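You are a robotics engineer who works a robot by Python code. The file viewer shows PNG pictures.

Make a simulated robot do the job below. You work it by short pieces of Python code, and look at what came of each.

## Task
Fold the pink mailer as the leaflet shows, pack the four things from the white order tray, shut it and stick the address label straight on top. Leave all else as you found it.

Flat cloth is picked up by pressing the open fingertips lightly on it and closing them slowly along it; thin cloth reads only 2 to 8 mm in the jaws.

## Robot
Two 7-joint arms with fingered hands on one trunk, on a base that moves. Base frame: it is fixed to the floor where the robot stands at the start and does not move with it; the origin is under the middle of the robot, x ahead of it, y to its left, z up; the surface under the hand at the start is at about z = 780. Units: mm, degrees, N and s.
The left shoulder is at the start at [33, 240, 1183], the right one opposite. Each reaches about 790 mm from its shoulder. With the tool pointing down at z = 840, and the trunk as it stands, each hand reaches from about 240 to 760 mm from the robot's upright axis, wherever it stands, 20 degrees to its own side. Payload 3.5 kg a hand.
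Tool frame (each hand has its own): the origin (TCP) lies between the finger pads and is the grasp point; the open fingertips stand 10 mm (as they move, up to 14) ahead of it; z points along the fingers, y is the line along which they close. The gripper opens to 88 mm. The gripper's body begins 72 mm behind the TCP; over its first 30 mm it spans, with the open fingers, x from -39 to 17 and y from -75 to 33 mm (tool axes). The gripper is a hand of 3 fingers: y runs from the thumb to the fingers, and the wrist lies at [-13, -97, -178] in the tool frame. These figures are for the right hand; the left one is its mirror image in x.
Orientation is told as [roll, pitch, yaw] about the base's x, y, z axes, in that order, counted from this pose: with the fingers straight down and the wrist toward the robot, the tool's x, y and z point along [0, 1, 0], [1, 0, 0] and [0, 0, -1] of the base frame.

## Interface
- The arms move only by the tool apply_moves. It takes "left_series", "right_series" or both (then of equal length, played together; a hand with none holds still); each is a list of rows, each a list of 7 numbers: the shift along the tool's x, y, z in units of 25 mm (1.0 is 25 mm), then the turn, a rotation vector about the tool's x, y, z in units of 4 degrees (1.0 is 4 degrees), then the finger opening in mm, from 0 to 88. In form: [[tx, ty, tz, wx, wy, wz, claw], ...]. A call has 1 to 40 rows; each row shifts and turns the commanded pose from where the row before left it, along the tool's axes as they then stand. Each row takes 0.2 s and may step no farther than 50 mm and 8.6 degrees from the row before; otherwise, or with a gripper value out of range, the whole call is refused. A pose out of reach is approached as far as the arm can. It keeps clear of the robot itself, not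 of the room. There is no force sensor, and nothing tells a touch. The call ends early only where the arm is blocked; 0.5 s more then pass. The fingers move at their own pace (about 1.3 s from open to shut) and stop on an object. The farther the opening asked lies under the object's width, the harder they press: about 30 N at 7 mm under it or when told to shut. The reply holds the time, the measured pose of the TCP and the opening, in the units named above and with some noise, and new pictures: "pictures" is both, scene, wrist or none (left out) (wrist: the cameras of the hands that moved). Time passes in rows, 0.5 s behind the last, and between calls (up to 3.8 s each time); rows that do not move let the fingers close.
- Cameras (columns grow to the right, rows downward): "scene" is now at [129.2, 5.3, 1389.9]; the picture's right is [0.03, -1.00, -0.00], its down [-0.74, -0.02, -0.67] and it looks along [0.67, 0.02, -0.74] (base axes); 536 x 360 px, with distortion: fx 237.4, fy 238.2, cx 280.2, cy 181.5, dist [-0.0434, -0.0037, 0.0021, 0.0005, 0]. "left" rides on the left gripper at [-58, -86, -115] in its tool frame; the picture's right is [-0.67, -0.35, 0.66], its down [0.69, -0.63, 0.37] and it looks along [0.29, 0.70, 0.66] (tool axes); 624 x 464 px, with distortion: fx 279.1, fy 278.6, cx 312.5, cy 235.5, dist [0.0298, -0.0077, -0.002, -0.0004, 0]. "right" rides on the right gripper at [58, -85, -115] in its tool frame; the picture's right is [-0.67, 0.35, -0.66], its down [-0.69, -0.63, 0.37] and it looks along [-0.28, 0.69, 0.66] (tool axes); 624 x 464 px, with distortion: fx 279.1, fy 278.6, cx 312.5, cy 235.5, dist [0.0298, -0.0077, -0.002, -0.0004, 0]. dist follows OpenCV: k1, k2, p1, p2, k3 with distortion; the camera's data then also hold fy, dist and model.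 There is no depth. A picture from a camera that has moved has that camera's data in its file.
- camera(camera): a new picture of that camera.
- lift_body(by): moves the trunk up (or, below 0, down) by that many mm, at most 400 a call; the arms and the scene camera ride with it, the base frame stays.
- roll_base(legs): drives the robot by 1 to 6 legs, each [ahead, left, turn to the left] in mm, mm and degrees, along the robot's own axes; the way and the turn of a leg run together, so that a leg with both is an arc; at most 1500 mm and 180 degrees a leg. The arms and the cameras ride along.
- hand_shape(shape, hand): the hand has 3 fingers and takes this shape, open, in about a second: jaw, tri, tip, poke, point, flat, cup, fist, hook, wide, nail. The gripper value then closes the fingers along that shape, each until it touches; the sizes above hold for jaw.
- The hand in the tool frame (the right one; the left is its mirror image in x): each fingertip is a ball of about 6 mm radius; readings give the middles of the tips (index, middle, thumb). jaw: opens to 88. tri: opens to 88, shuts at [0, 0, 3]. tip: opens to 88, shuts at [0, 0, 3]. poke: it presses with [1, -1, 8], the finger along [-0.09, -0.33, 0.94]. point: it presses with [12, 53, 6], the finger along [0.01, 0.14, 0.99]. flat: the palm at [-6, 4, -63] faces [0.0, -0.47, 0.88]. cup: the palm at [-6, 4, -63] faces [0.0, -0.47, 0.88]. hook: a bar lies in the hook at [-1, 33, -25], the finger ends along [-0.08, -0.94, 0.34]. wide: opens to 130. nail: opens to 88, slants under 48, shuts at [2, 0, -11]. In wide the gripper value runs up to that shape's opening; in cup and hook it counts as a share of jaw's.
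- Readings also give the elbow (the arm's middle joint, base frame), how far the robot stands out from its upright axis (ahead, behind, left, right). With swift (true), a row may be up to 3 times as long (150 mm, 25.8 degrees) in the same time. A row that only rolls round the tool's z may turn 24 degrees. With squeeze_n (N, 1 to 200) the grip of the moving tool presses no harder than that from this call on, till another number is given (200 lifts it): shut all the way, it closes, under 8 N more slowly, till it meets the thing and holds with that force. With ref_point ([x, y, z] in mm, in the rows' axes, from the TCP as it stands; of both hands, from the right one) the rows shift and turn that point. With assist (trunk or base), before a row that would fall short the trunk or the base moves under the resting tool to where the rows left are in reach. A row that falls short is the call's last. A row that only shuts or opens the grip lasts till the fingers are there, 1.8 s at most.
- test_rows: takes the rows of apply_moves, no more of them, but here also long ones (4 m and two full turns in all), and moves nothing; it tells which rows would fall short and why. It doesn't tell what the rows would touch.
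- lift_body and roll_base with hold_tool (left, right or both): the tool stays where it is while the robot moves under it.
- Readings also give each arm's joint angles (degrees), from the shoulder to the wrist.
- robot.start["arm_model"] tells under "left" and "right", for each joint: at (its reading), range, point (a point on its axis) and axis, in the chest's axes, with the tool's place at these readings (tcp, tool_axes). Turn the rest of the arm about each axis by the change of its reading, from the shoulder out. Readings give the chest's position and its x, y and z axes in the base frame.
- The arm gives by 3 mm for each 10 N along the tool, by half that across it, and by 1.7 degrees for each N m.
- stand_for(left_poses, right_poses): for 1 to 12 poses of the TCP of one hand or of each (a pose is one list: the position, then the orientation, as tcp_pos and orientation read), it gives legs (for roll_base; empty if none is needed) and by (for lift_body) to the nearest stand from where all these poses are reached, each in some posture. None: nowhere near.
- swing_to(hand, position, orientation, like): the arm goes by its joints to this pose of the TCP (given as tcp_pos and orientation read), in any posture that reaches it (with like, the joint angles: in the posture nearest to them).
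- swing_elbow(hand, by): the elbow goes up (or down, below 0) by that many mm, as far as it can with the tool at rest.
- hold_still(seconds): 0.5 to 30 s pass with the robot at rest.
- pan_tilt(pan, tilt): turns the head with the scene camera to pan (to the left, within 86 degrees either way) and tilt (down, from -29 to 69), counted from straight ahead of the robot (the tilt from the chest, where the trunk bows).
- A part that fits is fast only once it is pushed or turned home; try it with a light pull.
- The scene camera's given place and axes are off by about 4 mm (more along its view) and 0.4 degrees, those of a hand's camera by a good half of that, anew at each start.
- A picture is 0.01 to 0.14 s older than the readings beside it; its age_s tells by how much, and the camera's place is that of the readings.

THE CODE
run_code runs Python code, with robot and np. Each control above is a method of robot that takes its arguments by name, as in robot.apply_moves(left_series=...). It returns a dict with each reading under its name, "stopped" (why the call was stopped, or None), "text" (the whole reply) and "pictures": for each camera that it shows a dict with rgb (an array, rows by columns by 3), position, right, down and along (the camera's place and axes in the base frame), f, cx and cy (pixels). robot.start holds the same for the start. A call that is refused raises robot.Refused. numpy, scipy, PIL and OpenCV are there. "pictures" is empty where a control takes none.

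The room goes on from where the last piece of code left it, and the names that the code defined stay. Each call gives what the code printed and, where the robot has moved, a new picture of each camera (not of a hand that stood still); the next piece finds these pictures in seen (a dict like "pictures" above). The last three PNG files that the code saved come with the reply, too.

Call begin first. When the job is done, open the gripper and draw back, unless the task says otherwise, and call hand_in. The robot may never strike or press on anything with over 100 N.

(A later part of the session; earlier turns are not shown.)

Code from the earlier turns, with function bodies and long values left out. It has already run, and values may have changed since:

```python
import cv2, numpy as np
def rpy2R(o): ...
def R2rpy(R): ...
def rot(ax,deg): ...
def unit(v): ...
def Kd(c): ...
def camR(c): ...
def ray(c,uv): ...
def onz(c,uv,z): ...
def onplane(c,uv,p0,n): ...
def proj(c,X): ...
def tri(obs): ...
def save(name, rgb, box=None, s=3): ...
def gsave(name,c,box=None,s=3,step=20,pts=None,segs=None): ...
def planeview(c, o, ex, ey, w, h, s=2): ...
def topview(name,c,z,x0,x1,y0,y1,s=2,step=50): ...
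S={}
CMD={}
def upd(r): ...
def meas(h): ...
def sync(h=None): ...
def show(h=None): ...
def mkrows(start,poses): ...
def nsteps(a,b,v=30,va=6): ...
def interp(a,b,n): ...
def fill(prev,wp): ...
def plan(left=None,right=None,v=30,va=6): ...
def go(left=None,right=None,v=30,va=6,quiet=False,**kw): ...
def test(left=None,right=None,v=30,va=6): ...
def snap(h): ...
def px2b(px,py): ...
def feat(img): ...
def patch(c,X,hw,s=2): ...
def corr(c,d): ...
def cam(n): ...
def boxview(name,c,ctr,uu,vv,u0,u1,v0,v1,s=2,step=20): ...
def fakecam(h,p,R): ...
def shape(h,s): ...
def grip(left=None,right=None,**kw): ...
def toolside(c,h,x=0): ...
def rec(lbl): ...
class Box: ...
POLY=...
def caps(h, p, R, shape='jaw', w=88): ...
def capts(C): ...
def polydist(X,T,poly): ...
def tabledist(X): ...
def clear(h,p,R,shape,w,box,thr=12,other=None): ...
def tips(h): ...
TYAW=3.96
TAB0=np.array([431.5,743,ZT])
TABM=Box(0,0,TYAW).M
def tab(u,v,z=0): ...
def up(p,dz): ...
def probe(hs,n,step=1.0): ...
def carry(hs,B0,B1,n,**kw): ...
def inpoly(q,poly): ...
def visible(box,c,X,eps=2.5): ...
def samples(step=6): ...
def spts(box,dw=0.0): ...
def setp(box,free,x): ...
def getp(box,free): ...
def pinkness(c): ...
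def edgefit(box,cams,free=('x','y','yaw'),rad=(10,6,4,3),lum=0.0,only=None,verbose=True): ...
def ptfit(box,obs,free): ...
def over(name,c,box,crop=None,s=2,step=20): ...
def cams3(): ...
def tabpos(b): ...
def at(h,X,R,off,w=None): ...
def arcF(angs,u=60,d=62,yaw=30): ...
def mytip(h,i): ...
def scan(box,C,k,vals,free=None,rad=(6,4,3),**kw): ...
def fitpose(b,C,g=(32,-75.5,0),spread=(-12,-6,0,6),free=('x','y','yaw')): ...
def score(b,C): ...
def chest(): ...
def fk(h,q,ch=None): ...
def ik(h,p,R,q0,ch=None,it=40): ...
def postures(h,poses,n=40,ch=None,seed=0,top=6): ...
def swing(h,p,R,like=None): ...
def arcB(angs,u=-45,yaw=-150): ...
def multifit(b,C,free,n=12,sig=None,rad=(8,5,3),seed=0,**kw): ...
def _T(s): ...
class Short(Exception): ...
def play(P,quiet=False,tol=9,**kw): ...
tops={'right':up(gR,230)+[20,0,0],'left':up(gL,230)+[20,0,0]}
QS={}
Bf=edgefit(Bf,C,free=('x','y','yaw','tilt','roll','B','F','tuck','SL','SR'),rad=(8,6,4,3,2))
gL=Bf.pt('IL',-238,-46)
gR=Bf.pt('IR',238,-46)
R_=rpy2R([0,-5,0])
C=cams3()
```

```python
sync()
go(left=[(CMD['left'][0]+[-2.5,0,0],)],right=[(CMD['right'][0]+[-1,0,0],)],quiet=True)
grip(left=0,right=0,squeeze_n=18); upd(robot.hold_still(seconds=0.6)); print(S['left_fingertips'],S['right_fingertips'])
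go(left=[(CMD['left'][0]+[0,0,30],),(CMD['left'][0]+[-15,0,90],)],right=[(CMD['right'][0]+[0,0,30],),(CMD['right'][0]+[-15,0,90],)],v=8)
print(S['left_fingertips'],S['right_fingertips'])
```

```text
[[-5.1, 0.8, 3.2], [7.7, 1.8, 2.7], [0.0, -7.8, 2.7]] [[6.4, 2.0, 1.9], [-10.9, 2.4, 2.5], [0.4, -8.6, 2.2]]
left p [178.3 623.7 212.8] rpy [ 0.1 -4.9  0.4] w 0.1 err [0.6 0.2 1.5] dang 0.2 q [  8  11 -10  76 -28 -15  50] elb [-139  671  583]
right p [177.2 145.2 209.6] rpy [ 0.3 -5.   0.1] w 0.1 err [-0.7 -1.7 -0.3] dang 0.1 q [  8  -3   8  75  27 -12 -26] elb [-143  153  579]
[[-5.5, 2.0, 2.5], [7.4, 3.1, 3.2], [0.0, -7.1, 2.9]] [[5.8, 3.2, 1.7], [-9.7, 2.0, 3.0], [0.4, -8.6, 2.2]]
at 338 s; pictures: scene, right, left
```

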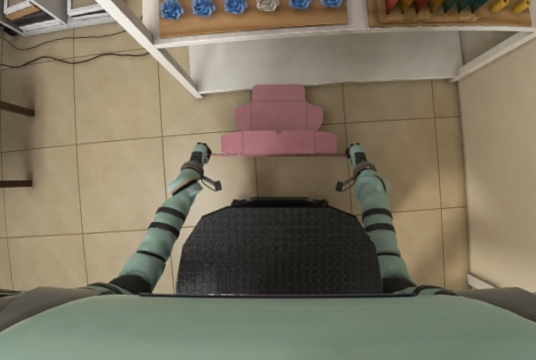

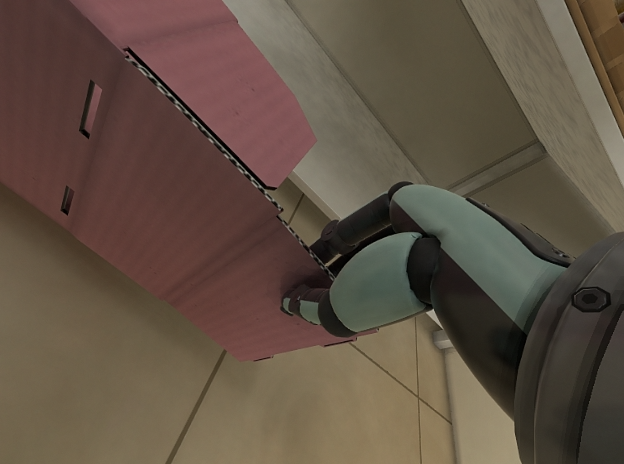

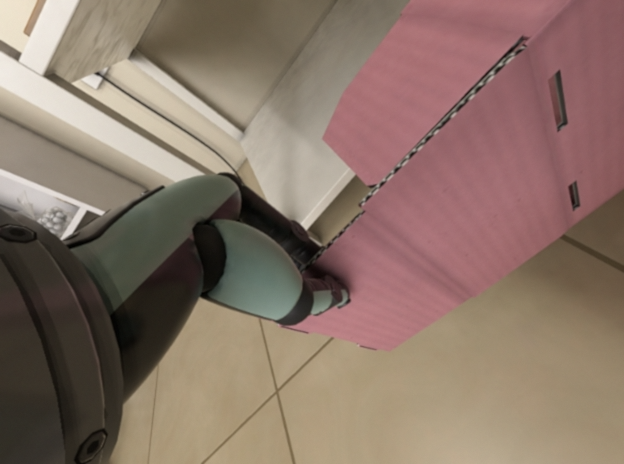

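```python
def both(d,**kw): return go(left=[(CMD['left'][0]+d,)],right=[(CMD['right'][0]+d,)],**kw)
both(np.array([10,0,90.]),v=12)
r=upd(robot.roll_base(legs=[[-170,0,0]])); sync(); print(r['stopped'],S['robot x, y, heading'])
r=upd(robot.lift_body(by=200)); sync(); print(r['stopped'],S['trunk travel left (down, up)']); show()
```

```text
left p [187.9 623.9 303.2] rpy [ 0.1 -4.9  0.4] w 0.1 err [0.2 0.4 1.9] dang 0.2 q [  1  22 -17 102  -9 -36  51] elb [-163  722  606]
right p [184.7 146.6 297.7] rpy [ 0.3 -5.   0.1] w 0.1 err [-3.2 -0.3 -2.2] dang 0.1 q [  0  16 -13 101  -7 -34  42] elb [-172   61  605]
None [-374.6, 378.0, 0.2]
None [-203.0, 251.0]
left p [ 20.6 623.8 502.1] rpy [ 0.  -5.   0.4] w 0.1 err [0. 0. 0.] dang 0.0 q [  0  10 -11  76   1 -27  27] elb [-334  666  822]
right p [ 18.7 146.6 497.3] rpy [ 0.4 -4.7  0.2] w 0.1 err [0. 0. 0.] dang 0.0 q [  0   8  -9  74   2 -26  23] elb [-337  106  819]
at 346 s; pictures: scene, right, left
```

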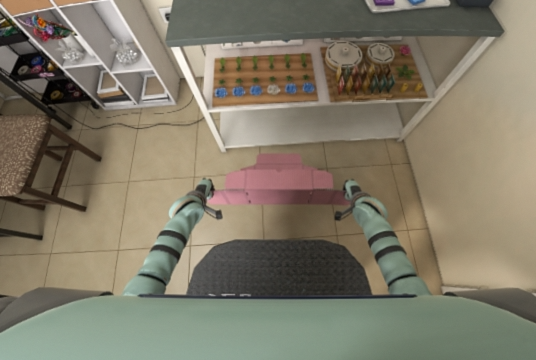

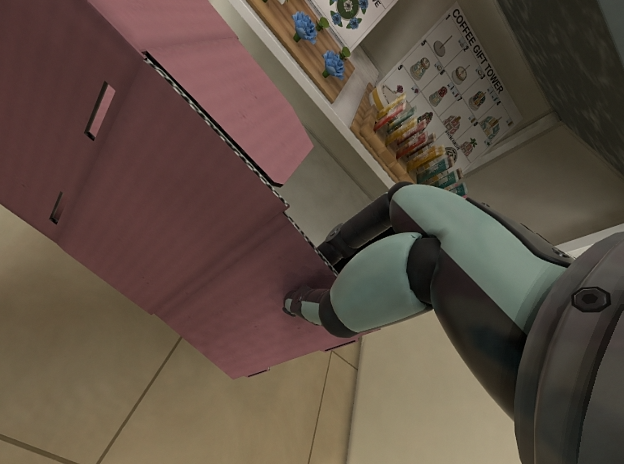

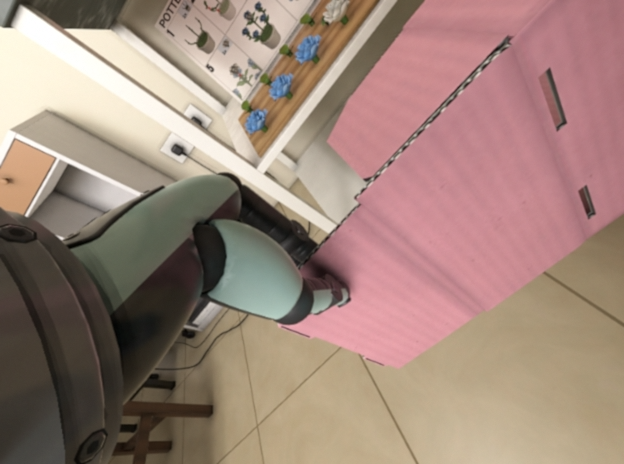

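```python
r=upd(robot.lift_body(by=70)); sync(); print(r['stopped'],S['trunk travel left (down, up)'],S['chest position'])
rx=S['robot x, y, heading'][0]
def two(x,z,pit,dy=0): 
    return dict(left=([x,CMD['left'][0][1]+dy,z],rpy2R([0,pit,0])),right=([x,CMD['right'][0][1]+dy,z],rpy2R([0,pit,0])))
def seq(L): return dict(left=[l['left'] for l in L],right=[l['right'] for l in L])
P=seq([two(rx+440,680,-25),two(rx+480,800,-55),two(rx+500,900,-75),two(rx+500,782,-75)])
test(**P); show()
```

```text
None [-273.0, 181.0] [-378.5, 381.1, 1197.1]
every row is in reach
left fingertips at the last pose, as now bent (base frame): [[129.0, 618.0, 785.0], [128.0, 632.0, 786.0], [124.0, 623.0, 777.0]]
right fingertips at the last pose, as now bent (base frame): [[128.0, 153.0, 785.0], [128.0, 137.0, 784.0], [125.0, 146.0, 775.0]]
left p [ 19.2 624.5 571.6] rpy [ 0.  -4.7  0.4] w 0.1 err [0. 0. 0.] dang 0.0 q [  0   6  -6  69   5 -26  16] elb [-337  648  893]
right p [ 18.8 147.6 567.1] rpy [ 0.3 -5.2  0.3] w 0.1 err [0. 0. 0.] dang 0.0 q [  0   4  -5  68   5 -24  14] elb [-338  122  891]
at 347 s; pictures: scene, right, left
```

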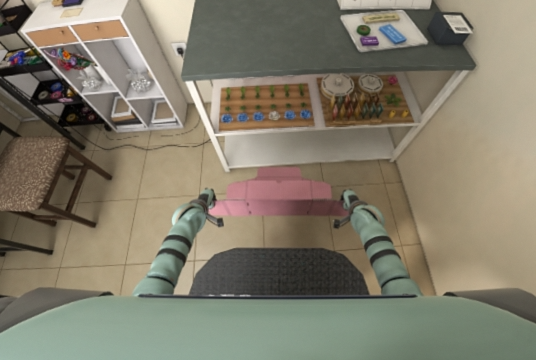

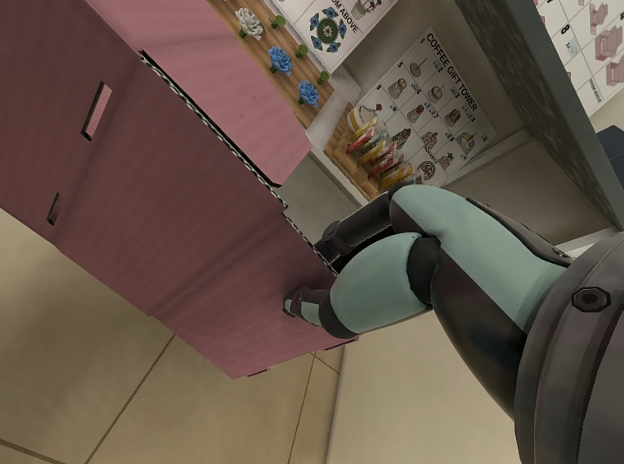

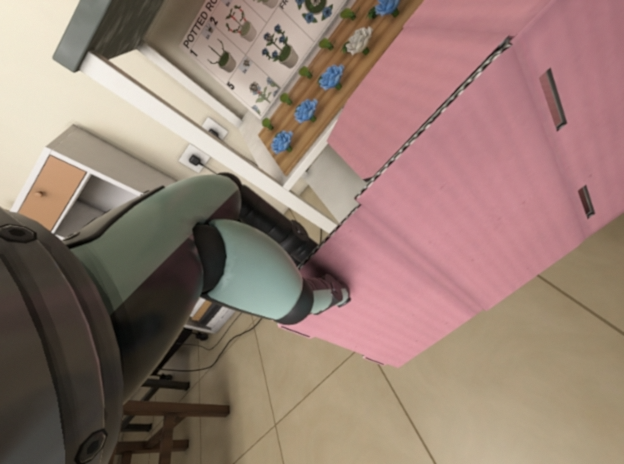

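```python
upd(robot.pan_tilt(pan=0,tilt=48))
go(**seq([two(rx+440,680,-25),two(rx+470,770,-48)]),v=12,va=3,squeeze_n=28)
print(S['left_fingertips'],S['right_fingertips'])
```

```text
left p [ 94.5 623.9 771.6] rpy [  0.3 -48.3  -0.4] w 0.1 err [-1.  -0.6  1.6] dang 0.4 q [-8  2 -2 93 -8  6  7] elb [-377  630  896]
right p [ 98.2 146.8 769.3] rpy [  0.1 -47.7  -0.3] w 0.1 err [ 2.7 -0.8 -0.7] dang 0.4 q [-8  0 -2 93 -8  5  6] elb [-377  140  894]
[[-6.1, 1.5, 4.5], [10.0, 2.5, 3.2], [0.0, -5.8, 1.6]] [[3.9, 2.6, 2.3], [-9.3, 1.8, 2.8], [-2.3, -7.2, 1.5]]
at 353 s; pictures: scene, right, left
```

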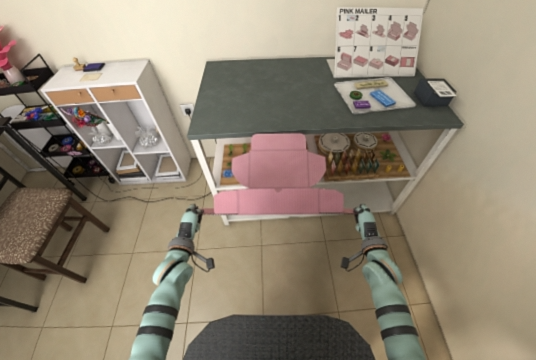

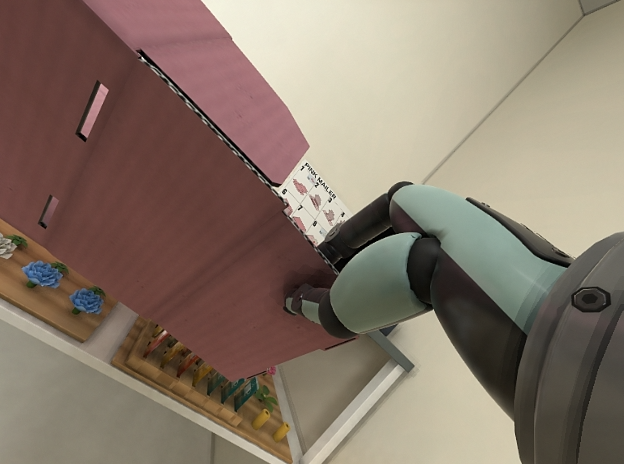

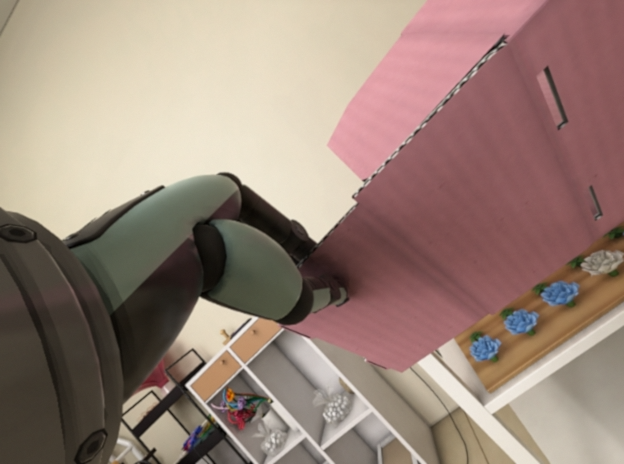

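```python
go(**seq([two(rx+490,850,-65),two(rx+500,900,-80)]),v=12,va=3)
C=cams3(); m=(meas('left')[0]+meas('right')[0])/2
t=-25; Bh=Box(0,m[1],0,F=92,B=91,tilt=t,roll=0); Bh.z=0; d=m-Bh.pt('base',0,-46); Bh.x+=d[0]; Bh.z+=d[2]
Bh=multifit(Bh,C,('x','y','z','yaw','tilt','B','SL','SR'),n=8,sig={'tilt':6,'x':3,'y':2,'z':3,'yaw':1,'B':2,'SL':1,'SR':1},rad=(14,8,5,3))
over('a.png',C[0],Bh,(130,60,430,280),4); over('b.png',C[2],Bh)
print(Bh.pt('base',0,75.5),Bh.pt('tuck',0,367),Bh.pt('IR',238,-46),tips('right'))
```

```text
left p [125.2 623.  901.5] rpy [  0.3 -80.2  -0.4] w 0.1 err [-0.3 -1.5  1.5] dang 0.2 q [ -2   0   2  92 -14  38  -4] elb [-349  620  891]
right p [126.7 145.9 899.7] rpy [  0.7 -79.6  -1.1] w 0.1 err [ 1.2 -1.7 -0.3] dang 0.6 q [ -2  -2   2  92 -14  37  -6] elb [-347  149  893]
259.3 {'x': 173.8, 'y': 383.3, 'z': 907.2, 'yaw': -0.4, 'tilt': -21.0, 'B': 74.5, 'SL': -0.3, 'SR': -0.0}
257.3 {'x': 174.0, 'y': 383.1, 'z': 907.1, 'yaw': -0.5, 'tilt': -21.0, 'B': 74.3, 'SL': -0.2, 'SR': 0.1}
256.6 {'x': 173.9, 'y': 383.1, 'z': 907.1, 'yaw': -0.4, 'tilt': -21.0, 'B': 74.3, 'SL': -0.2, 'SR': 0.1}
[239.2 382.8 853.1] [ 412.6  381.6 1087.4] [124.1 145.6 896.6] [[129.9 150.1 901.3]
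 [129.7 136.6 900.9]
 [126.9 143.6 892.3]]
at 356 s; pictures: scene, right, left, a.png, b.png
```

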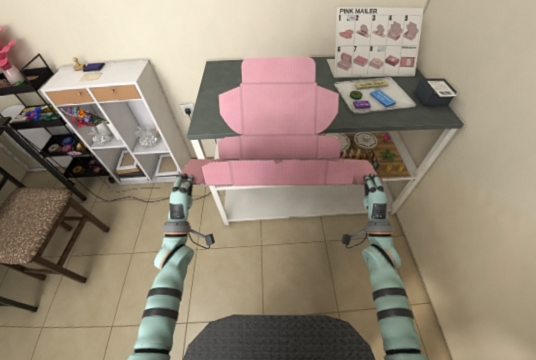

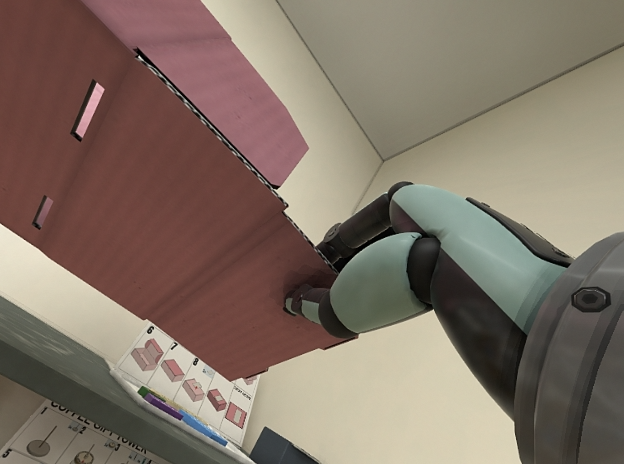

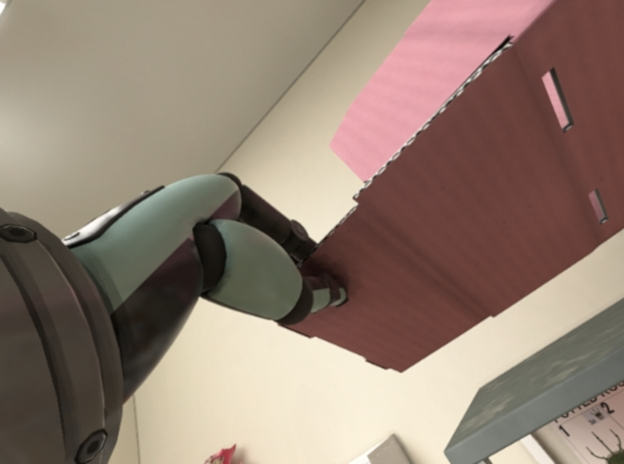

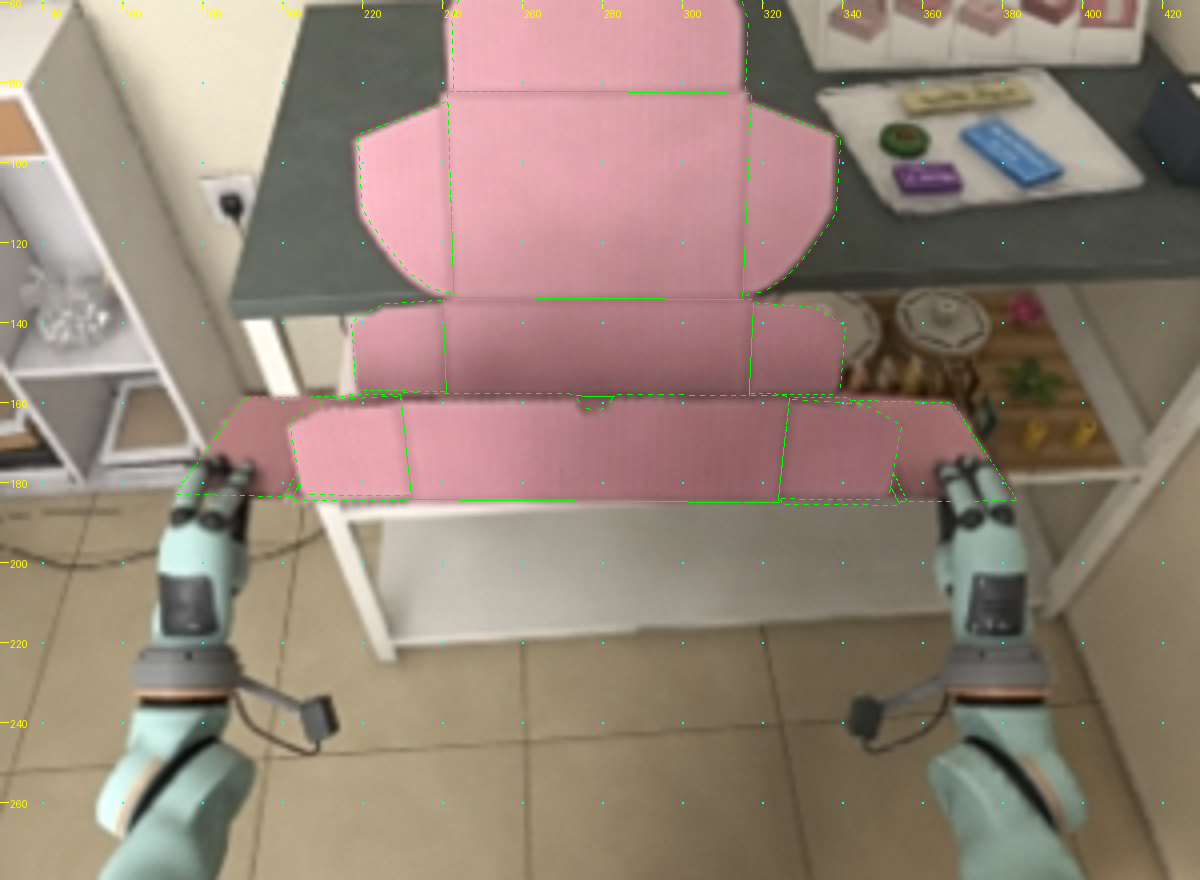

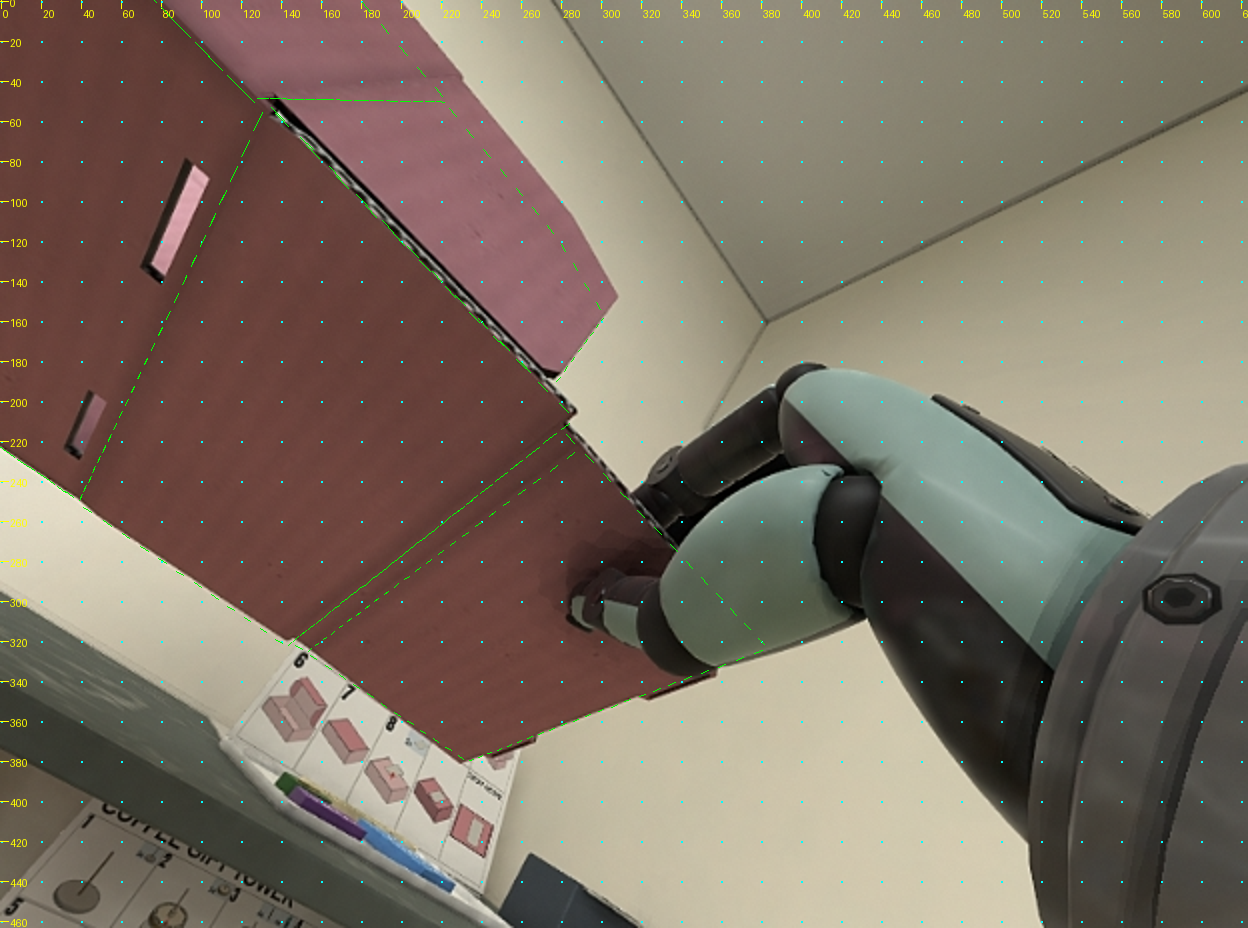

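```python
def drive(x,y,hd,**kw):
    rx,ry,rh=S['robot x, y, heading']; d=rot([0,0,1],-hd)@[x-rx,y-ry,0]; legs=[]
    if abs(hd-rh)>0.4: legs.append([0,0,float(hd-rh)])
    else: d=rot([0,0,1],-rh)@[x-rx,y-ry,0]
    if np.hypot(d[0],d[1])>2: legs.append([float(d[0]),float(d[1]),0])
    r=upd(robot.roll_base(legs=legs,**kw)); sync(); print(r['stopped'],S['robot x, y, heading']); return r
rx,ry,rh=S['robot x, y, heading']; off=rot([0,0,1],-rh)@(m-[rx,ry,0]); tgt=tab(300,-16)-rot([0,0,1],4.3)@off; print(off,tgt)
drive(tgt[0],tgt[1],4.3)
for h in('left','right'): print((tips(h)-TAB0)@TABM)
```

```text
[500.5   4.7 900.6] [ -62.5  400.4 -120.1]
None [-59.3, 403.9, 4.6]
[[ 66.2  -6.5 119.5]
 [ 52.   -7.2 119.7]
 [ 61.4  -9.3 111.1]]
[[533.2  -1.7 120.3]
 [546.7  -1.7 119.9]
 [539.6  -4.6 111.3]]
at 358 s; pictures: scene, right, left
```

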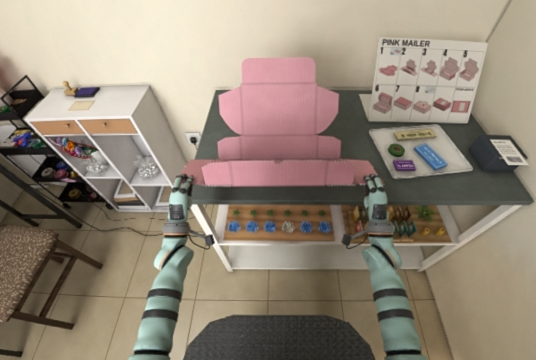

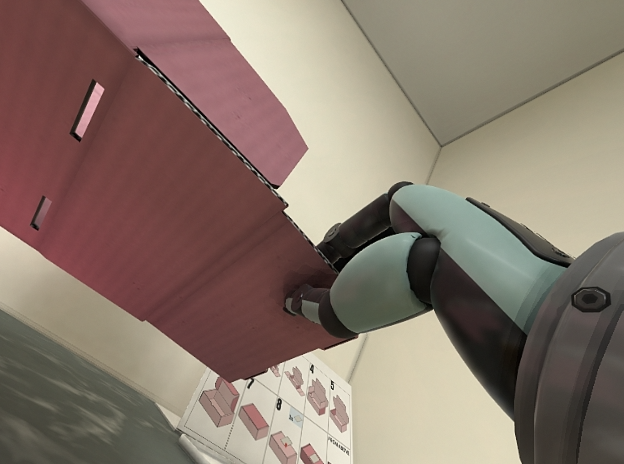

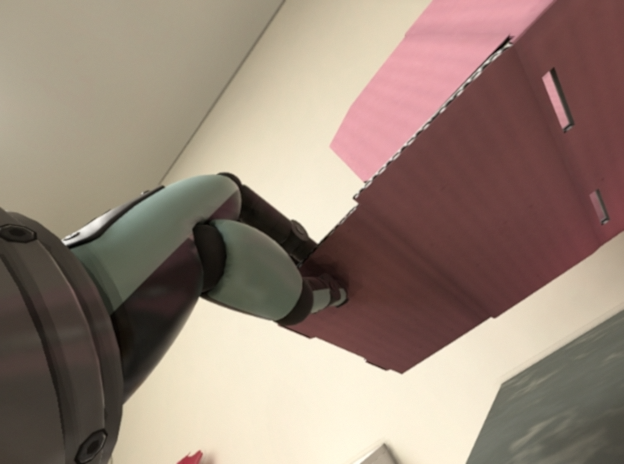

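```python
c=cam('scene'); TE=[(tab(0,0),tab(1110,0)),(tab(0,0),tab(0,600)),(tab(0,600),tab(1110,600))]
gsave('a.png',c,(160,70,536,230),4,segs=TE)
W={}
for h in('left','right'):
    t=(tips(h)[2]-TAB0)@TABM; p=CMD[h][0]+TABM@[0,-13-t[1],0]; R=rpy2R([0,-86,4])
    W[h]=[(np.r_[p[:2],860],),(np.r_[p[:2],815],R)]
go(**W,v=10,va=2)
for h in('left','right'): print((tips(h)-TAB0)@TABM)
```

```text
left p [420.2 682.2 817.2] rpy [ -1.1 -86.    5.4] w 0.1 err [-1.8  1.2  2.2] dang 0.3 q [  7   1   3  61 -21  72 -18] elb [ -3 654 894]
right p [451.6 206.4 815.4] rpy [ -0.4 -85.9   4.5] w 0.1 err [-3.9  0.4  0.4] dang 0.1 q [  6   0   3  61 -21  72 -19] elb [ 32 168 895]
[[ 65.  -12.1  38.5]
 [ 50.9 -11.8  38.9]
 [ 59.  -14.2  29.8]]
[[532.5 -14.1  36.8]
 [546.  -14.1  36.5]
 [538.1 -15.7  27.5]]
at 361 s; pictures: scene, right, left, a.png
```

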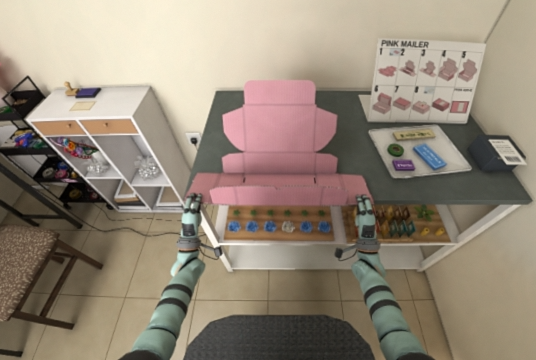

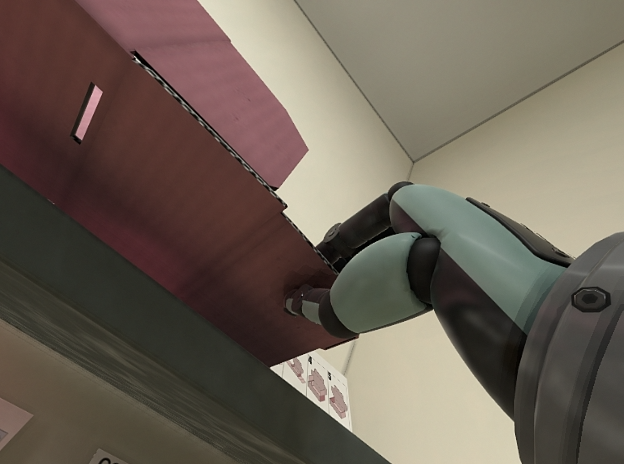

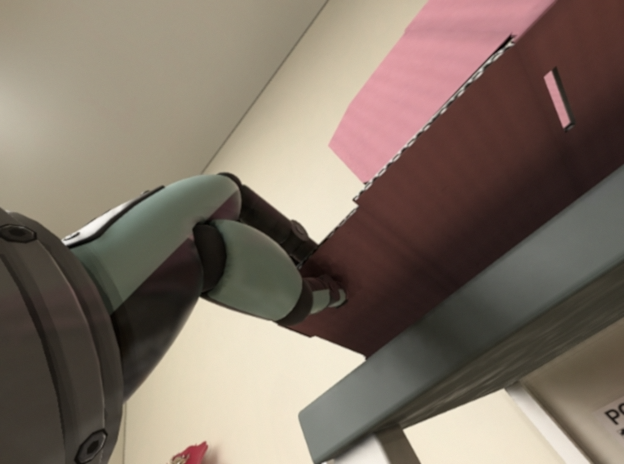

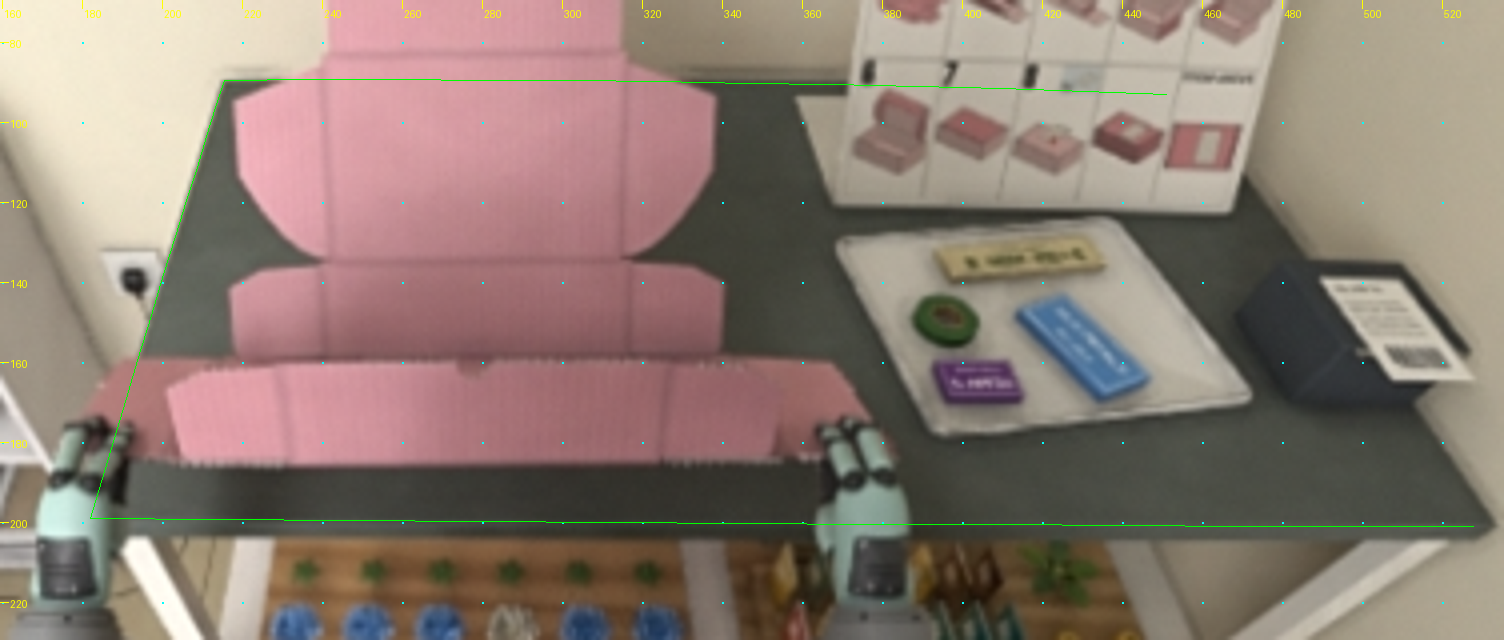

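```python
sync()
W={h:[(CMD[h][0]+TABM@[0,3,1.5-(((tips(h)-TAB0)@TABM)[[0,2],2].mean())],)] for h in('left','right')}
go(**W,v=6)
for h in('left','right'): print((tips(h)-TAB0)@TABM)
grip(left=30,right=30); upd(robot.hold_still(seconds=1))
C=cams3(); t=tab(299,35); B=Box(t[0],t[1],TYAW,F=88,B=85,tilt=0,roll=0)
B=multifit(B,C[:1],('x','y','yaw','B','F'),n=6); print(tabpos(B)); over('a.png',C[0],B,(130,60,430,280),4)
```

```text
left p [422.9 681.4 785.5] rpy [ -1.3 -86.2   5.5] w 0.1 err [-0.3 -1.   0.9] dang 0.2 q [ 13   2   4  44 -23  84 -23] elb [ 29 660 902]
right p [457.  207.4 785.4] rpy [ -1.4 -86.1   5.5] w 0.1 err [2.4 0.8 0.6] dang 0.2 q [ 12   1   3  46 -23  84 -24] elb [ 66 169 897]
[[ 66.  -10.1   6.5]
 [ 52.   -9.4   6.5]
 [ 61.  -11.4  -2.2]]
[[530.9  -9.7   6.1]
 [545.2  -9.8   5.9]
 [536.7  -9.3  -3.3]]
182.7 {'x': 484.2, 'y': 446.2, 'yaw': 3.7, 'B': 78.9, 'F': 91.1}
182.6 {'x': 484.3, 'y': 446.3, 'yaw': 3.7, 'B': 79.0, 'F': 91.1}
182.6 {'x': 484.2, 'y': 446.1, 'yaw': 3.7, 'B': 79.0, 'F': 91.1}
(array([299.7,  32.1]), -0.3)
at 365 s; pictures: scene, right, left, a.png
```

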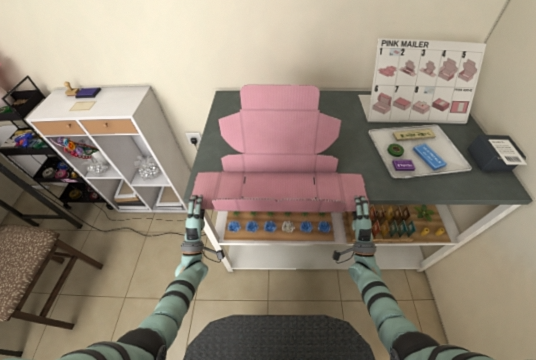

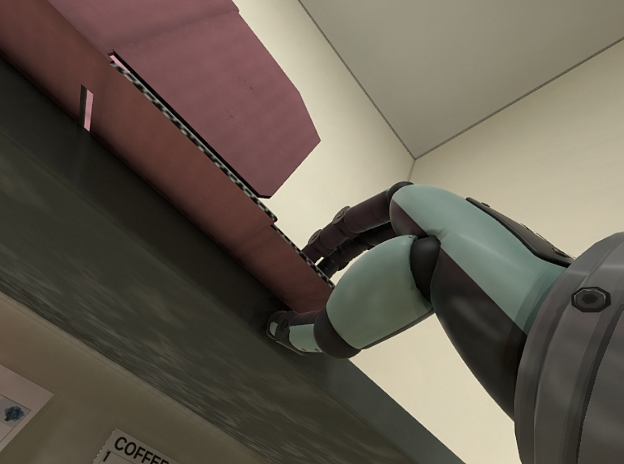

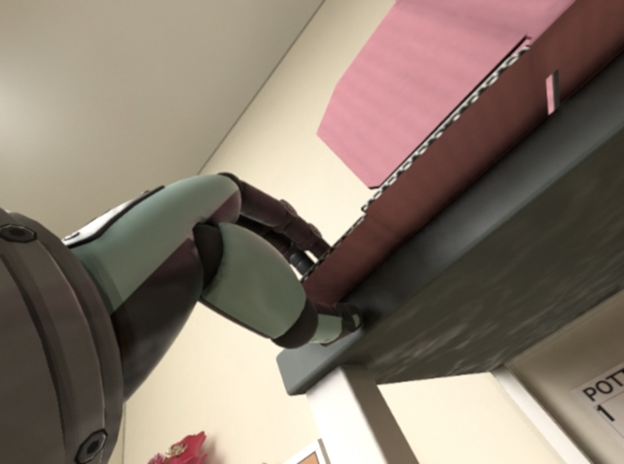

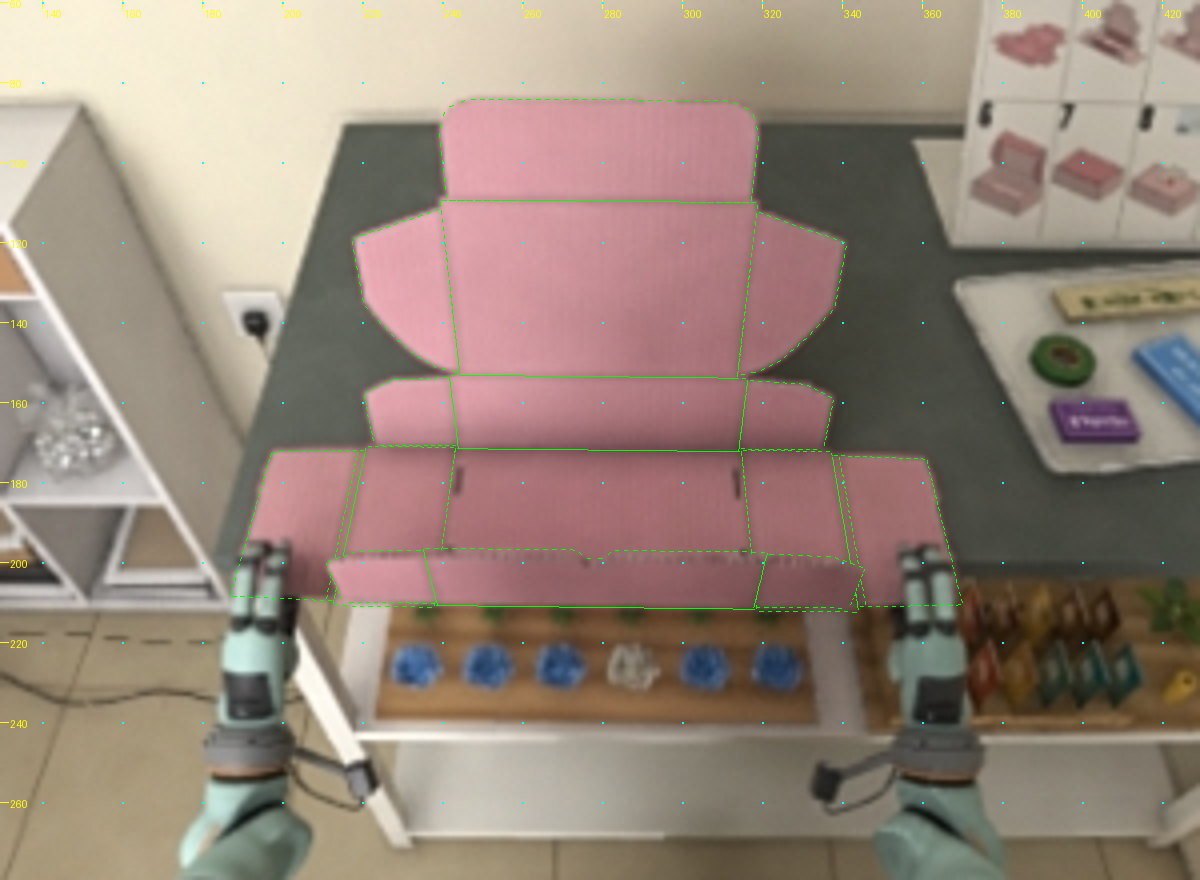

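```python
grip(left=44,right=44)
both(TABM@np.array([0,-55,0.]),v=10)
Rp=rpy2R([0,-60,4])
go(left=[(B.P(-200,-135,14),Rp,0),(B.P(-95,-110,14),Rp)],right=[(B.P(200,-135,14),Rp,0),(B.P(95,-110,14),Rp)],v=15); sync()
print(clear('left',*CMD['left'][:2],'jaw',0,B,other=('right',*CMD['right'][:2],'jaw',0)))
C=cams3(); B=multifit(B,C,('x','y','yaw','B','F'),n=4,sig={'x':2,'y':2,'yaw':1,'B':2,'F':3})
print(B.inv(tips('left')),B.inv(tips('right')))
```

```text
left p [368.5 678.  784.3] rpy [ -1.4 -86.    5.6] w 42.8 err [ 0.2 -0.6 -0.3] dang 0.1 q [  2   1   2  58 -24  82 -22] elb [-30 654 890]
right p [401.3 202.1 785. ] rpy [  0.6 -86.2   3.4] w 43.4 err [ 1.6 -0.7  0.2] dang 0.3 q [  1   0   1  58 -24  82 -23] elb [  7 162 890]
left p [366.6 533.6 796.1] rpy [  0.2 -60.3   3.6] w 0.1 err [-1.8 -0.3  0.4] dang 0.4 q [-12  -6 -20  89  18  32 -45] elb [-96 599 902]
right p [382.  344.6 795.7] rpy [ -0.5 -60.6   4.1] w 0.0 err [1.5 0.3 0. ] dang 0.7 q [-11  -5 -23  88  25  36 -53] elb [-60 201 900]
{'hand': ('cam', 'cam', 23.5)}
387.9 {'x': 485.2, 'y': 446.1, 'yaw': 3.7, 'B': 78.1, 'F': 88.0}
387.8 {'x': 485.2, 'y': 446.1, 'yaw': 3.7, 'B': 78.1, 'F': 88.2}
387.8 {'x': 485.3, 'y': 446.1, 'yaw': 3.7, 'B': 78.1, 'F': 88.0}
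[[ -90.3 -111.7   12. ]
 [-104.3 -111.8   13.1]
 [ -95.9 -112.    15.3]] [[  89.6 -109.    11.5]
 [ 102.1 -107.6   13.4]
 [  95.6 -108.9   14.3]]
at 371 s; pictures: scene, right, left
```

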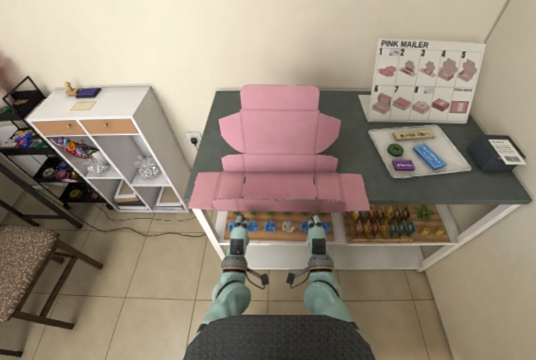

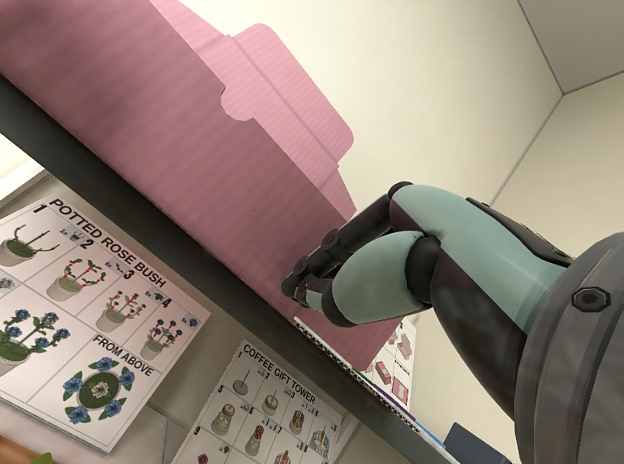

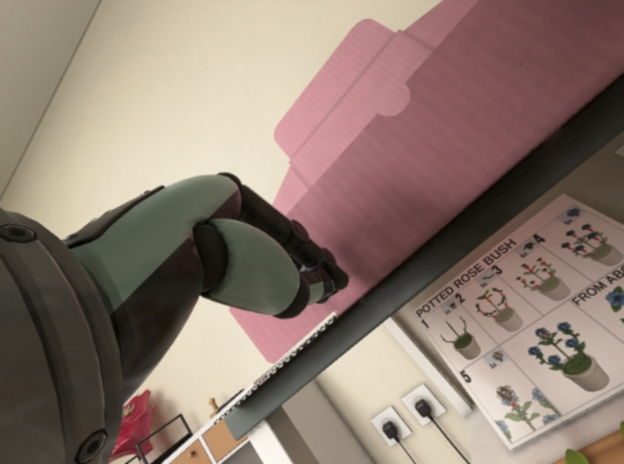

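```python
W={h:[(CMD[h][0]+B.M@[0,-84+21-B.inv(tips(h))[:,1].max(),0],)] for h in('left','right')}
go(**W,v=6)
both(B.M@np.array([0,-35,10.]),v=12,quiet=True)
go(left=[(B.P(-200,-130,90),rpy2R([0,-40,-5]))],right=[(B.P(200,-130,90),rpy2R([0,-40,13]))],v=20)
B.x+=21; B.y+=1.5
C=cams3(); B=multifit(B,C,('x','y','yaw','B','F'),n=4,sig={'x':2,'y':2,'yaw':1,'B':2,'F':3}); print(tabpos(B))
over('a.png',C[0],B,(130,60,430,280),4)
```

```text
left p [413.5 537.8 794.4] rpy [  0.2 -60.3   3.6] w 0.1 err [-1.7  1.1 -1.7] dang 0.0 q [ -1  -1 -24  82  38  36 -58] elb [-44 626 895]
right p [426.6 347.7 795. ] rpy [ -0.4 -60.6   4.1] w 0.0 err [ 0.1  0.2 -0.7] dang 0.1 q [ -1  -2 -24  82  38  38 -61] elb [-11 188 892]
left p [341.4 637.8 872. ] rpy [  0.  -40.   -5.3] w 0.1 err [-1.2  0.5  0.3] dang 0.3 q [  -4   44  -32  126  132   44 -121] elb [-71 842 965]
right p [367.3 237.  871. ] rpy [  0.6 -39.9  12.6] w 0.0 err [-1.1 -1.1 -0.7] dang 0.5 q [  -4   44  -34  127  129   46 -120] elb [ -7 -32 966]
382.8 {'x': 501.0, 'y': 448.0, 'yaw': 3.7, 'B': 78.8, 'F': 92.4}
382.6 {'x': 501.0, 'y': 447.9, 'yaw': 3.7, 'B': 78.8, 'F': 92.4}
382.6 {'x': 501.0, 'y': 447.9, 'yaw': 3.7, 'B': 78.8, 'F': 92.5}
(array([299.1,  49. ]), -0.2)
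at 378 s; pictures: scene, right, left, a.png
```

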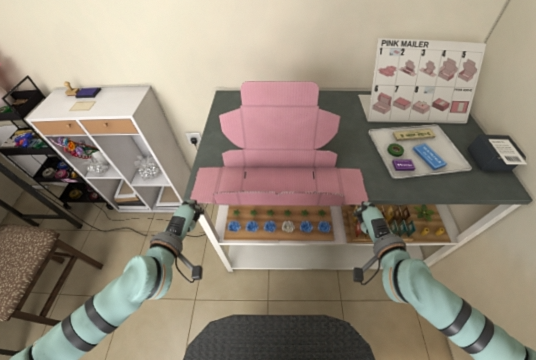

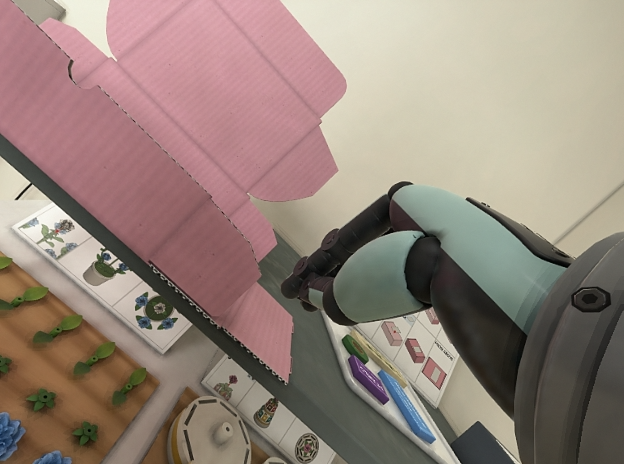

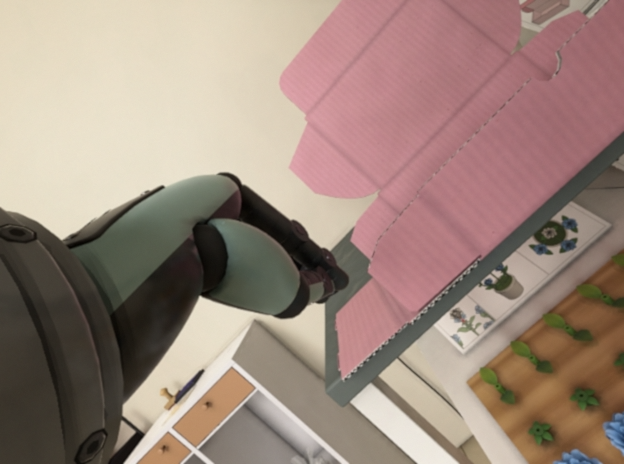

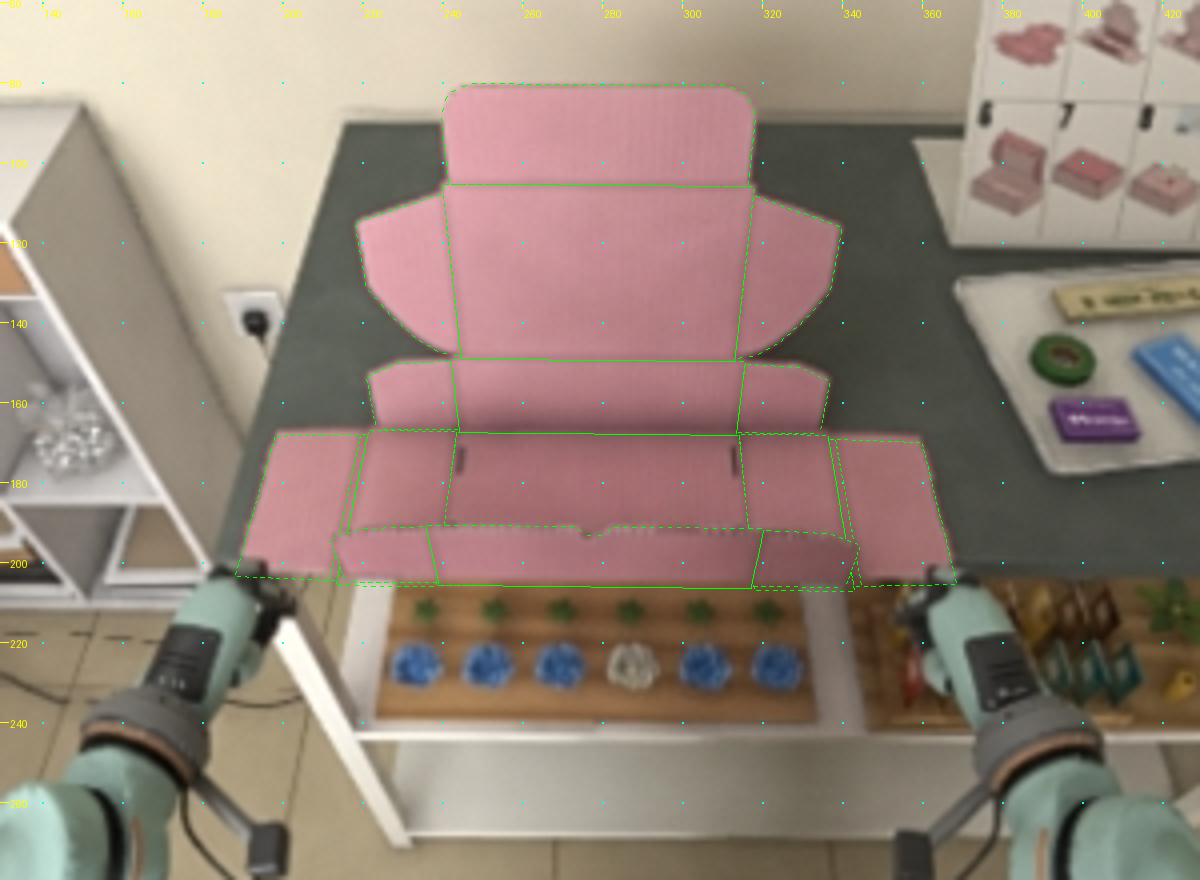

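```python
def touch(h,p,R,shape,w,box,panel,side=-1,parts=None):
    T=box.T()[panel]; n=T[:3,2]*side; p=np.array(p,float)+n*25
    for _ in range(25):
        X,r,N=capts(caps(h,p,R,shape,w)); m=np.array([parts is None or k in parts for k in N])
        d=(polydist(X[m],T,POLY[panel])-r[m]-0.9).min()
        if abs(d)<0.1: break
        p=p-n*d
    return p
go(left=[(B.P(-230,-130,170),rpy2R([0,-15,-25]))],right=[(B.P(230,-130,170),rpy2R([0,-15,33]))],v=25,quiet=True)
r=upd(robot.lift_body(by=-55)); sync()
drive(10,418,4)
holdL=at('left',B.P(-45,-5,0.8+6),B.O(0,-14,-84),'flat')
def pullB(angs):
    W=[]
    for a in angs:
        b=B.copy(B=a); R=B.O(85,np.interp(a,[80,140],[0,8]),8); X=b.pt('dR',142,75.5+132,-7)
        p=touch('right',X-R@np.array([-2,50,2.5]),R,'jaw',88,b,'dR'); W.append((p,R,88))
    return W
for a in (75,90,110,125,138):
    b=B.copy(B=a); p,R,_=pullB([a])[0]; print(a,B.inv(p),clear('right',p,R,'jaw',88,b,other=('left',holdL[0],holdL[1],'flat',88)),clear('left',holdL[0],holdL[1],'flat',88,b))
w=pullB([72])[0]; pathR=[(w[0]+B.M@[70,0,0],w[1],88),w]+pullB([90,105,120,138])
show()
test(left=[(up(holdL[0],90)+B.M@[-100,0,0],holdL[1]),holdL],right=pathR)
```

```text
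None [11.5, 418.0, 4.0]
75 [151.3  71.7 126.7] {'dR': ('index', 0.1)} {'base': ('mid', 0.9), 'table': ('mid', 2.9)}
90 [151.2  35.2 135.4] {'dR': ('index', 0.1)} {'base': ('mid', 0.9), 'table': ('mid', 2.9)}
110 [151.2  -9.6 133. ] {'dR': ('mid', 0.1)} {'base': ('mid', 0.9), 'table': ('mid', 2.9)}
125 [151.2 -39.6 122. ] {'dR': ('mid', 0.1)} {'base': ('mid', 0.9), 'dL': ('flange', 9.2), 'table': ('mid', 2.9)}
138 [151.1 -62.7 106.5] {'dR': ('mid', 0.1)} {'base': ('mid', 0.9), 'dL': ('flange', -3.1), 'table': ('mid', 2.9)}
left p [428.9 680.6 896.2] rpy [  0.  -14.8 -25.7] w 0.1 err [0. 0. 0.] dang 0.0 q [ 107   85 -136  133  155   34  -73] elb [ 194  916 1254]
right p [455.2 218.2 895.6] rpy [  0.3 -14.8  32.5] w 0.0 err [0. 0. 0.] dang 0.0 q [ 105   85 -133  135  157   36  -76] elb [ 262  -58 1246]
every row is in reach
left fingertips at the last pose, as now bent (base frame): [[466.0, 572.0, 750.0], [481.0, 573.0, 751.0], [473.0, 571.0, 753.0]]
right fingertips at the last pose, as now bent (base frame): [[446.0, 295.0, 895.0], [447.0, 295.0, 879.0], [451.0, 294.0, 887.0]]
at 383 s; pictures: scene, right, left
```

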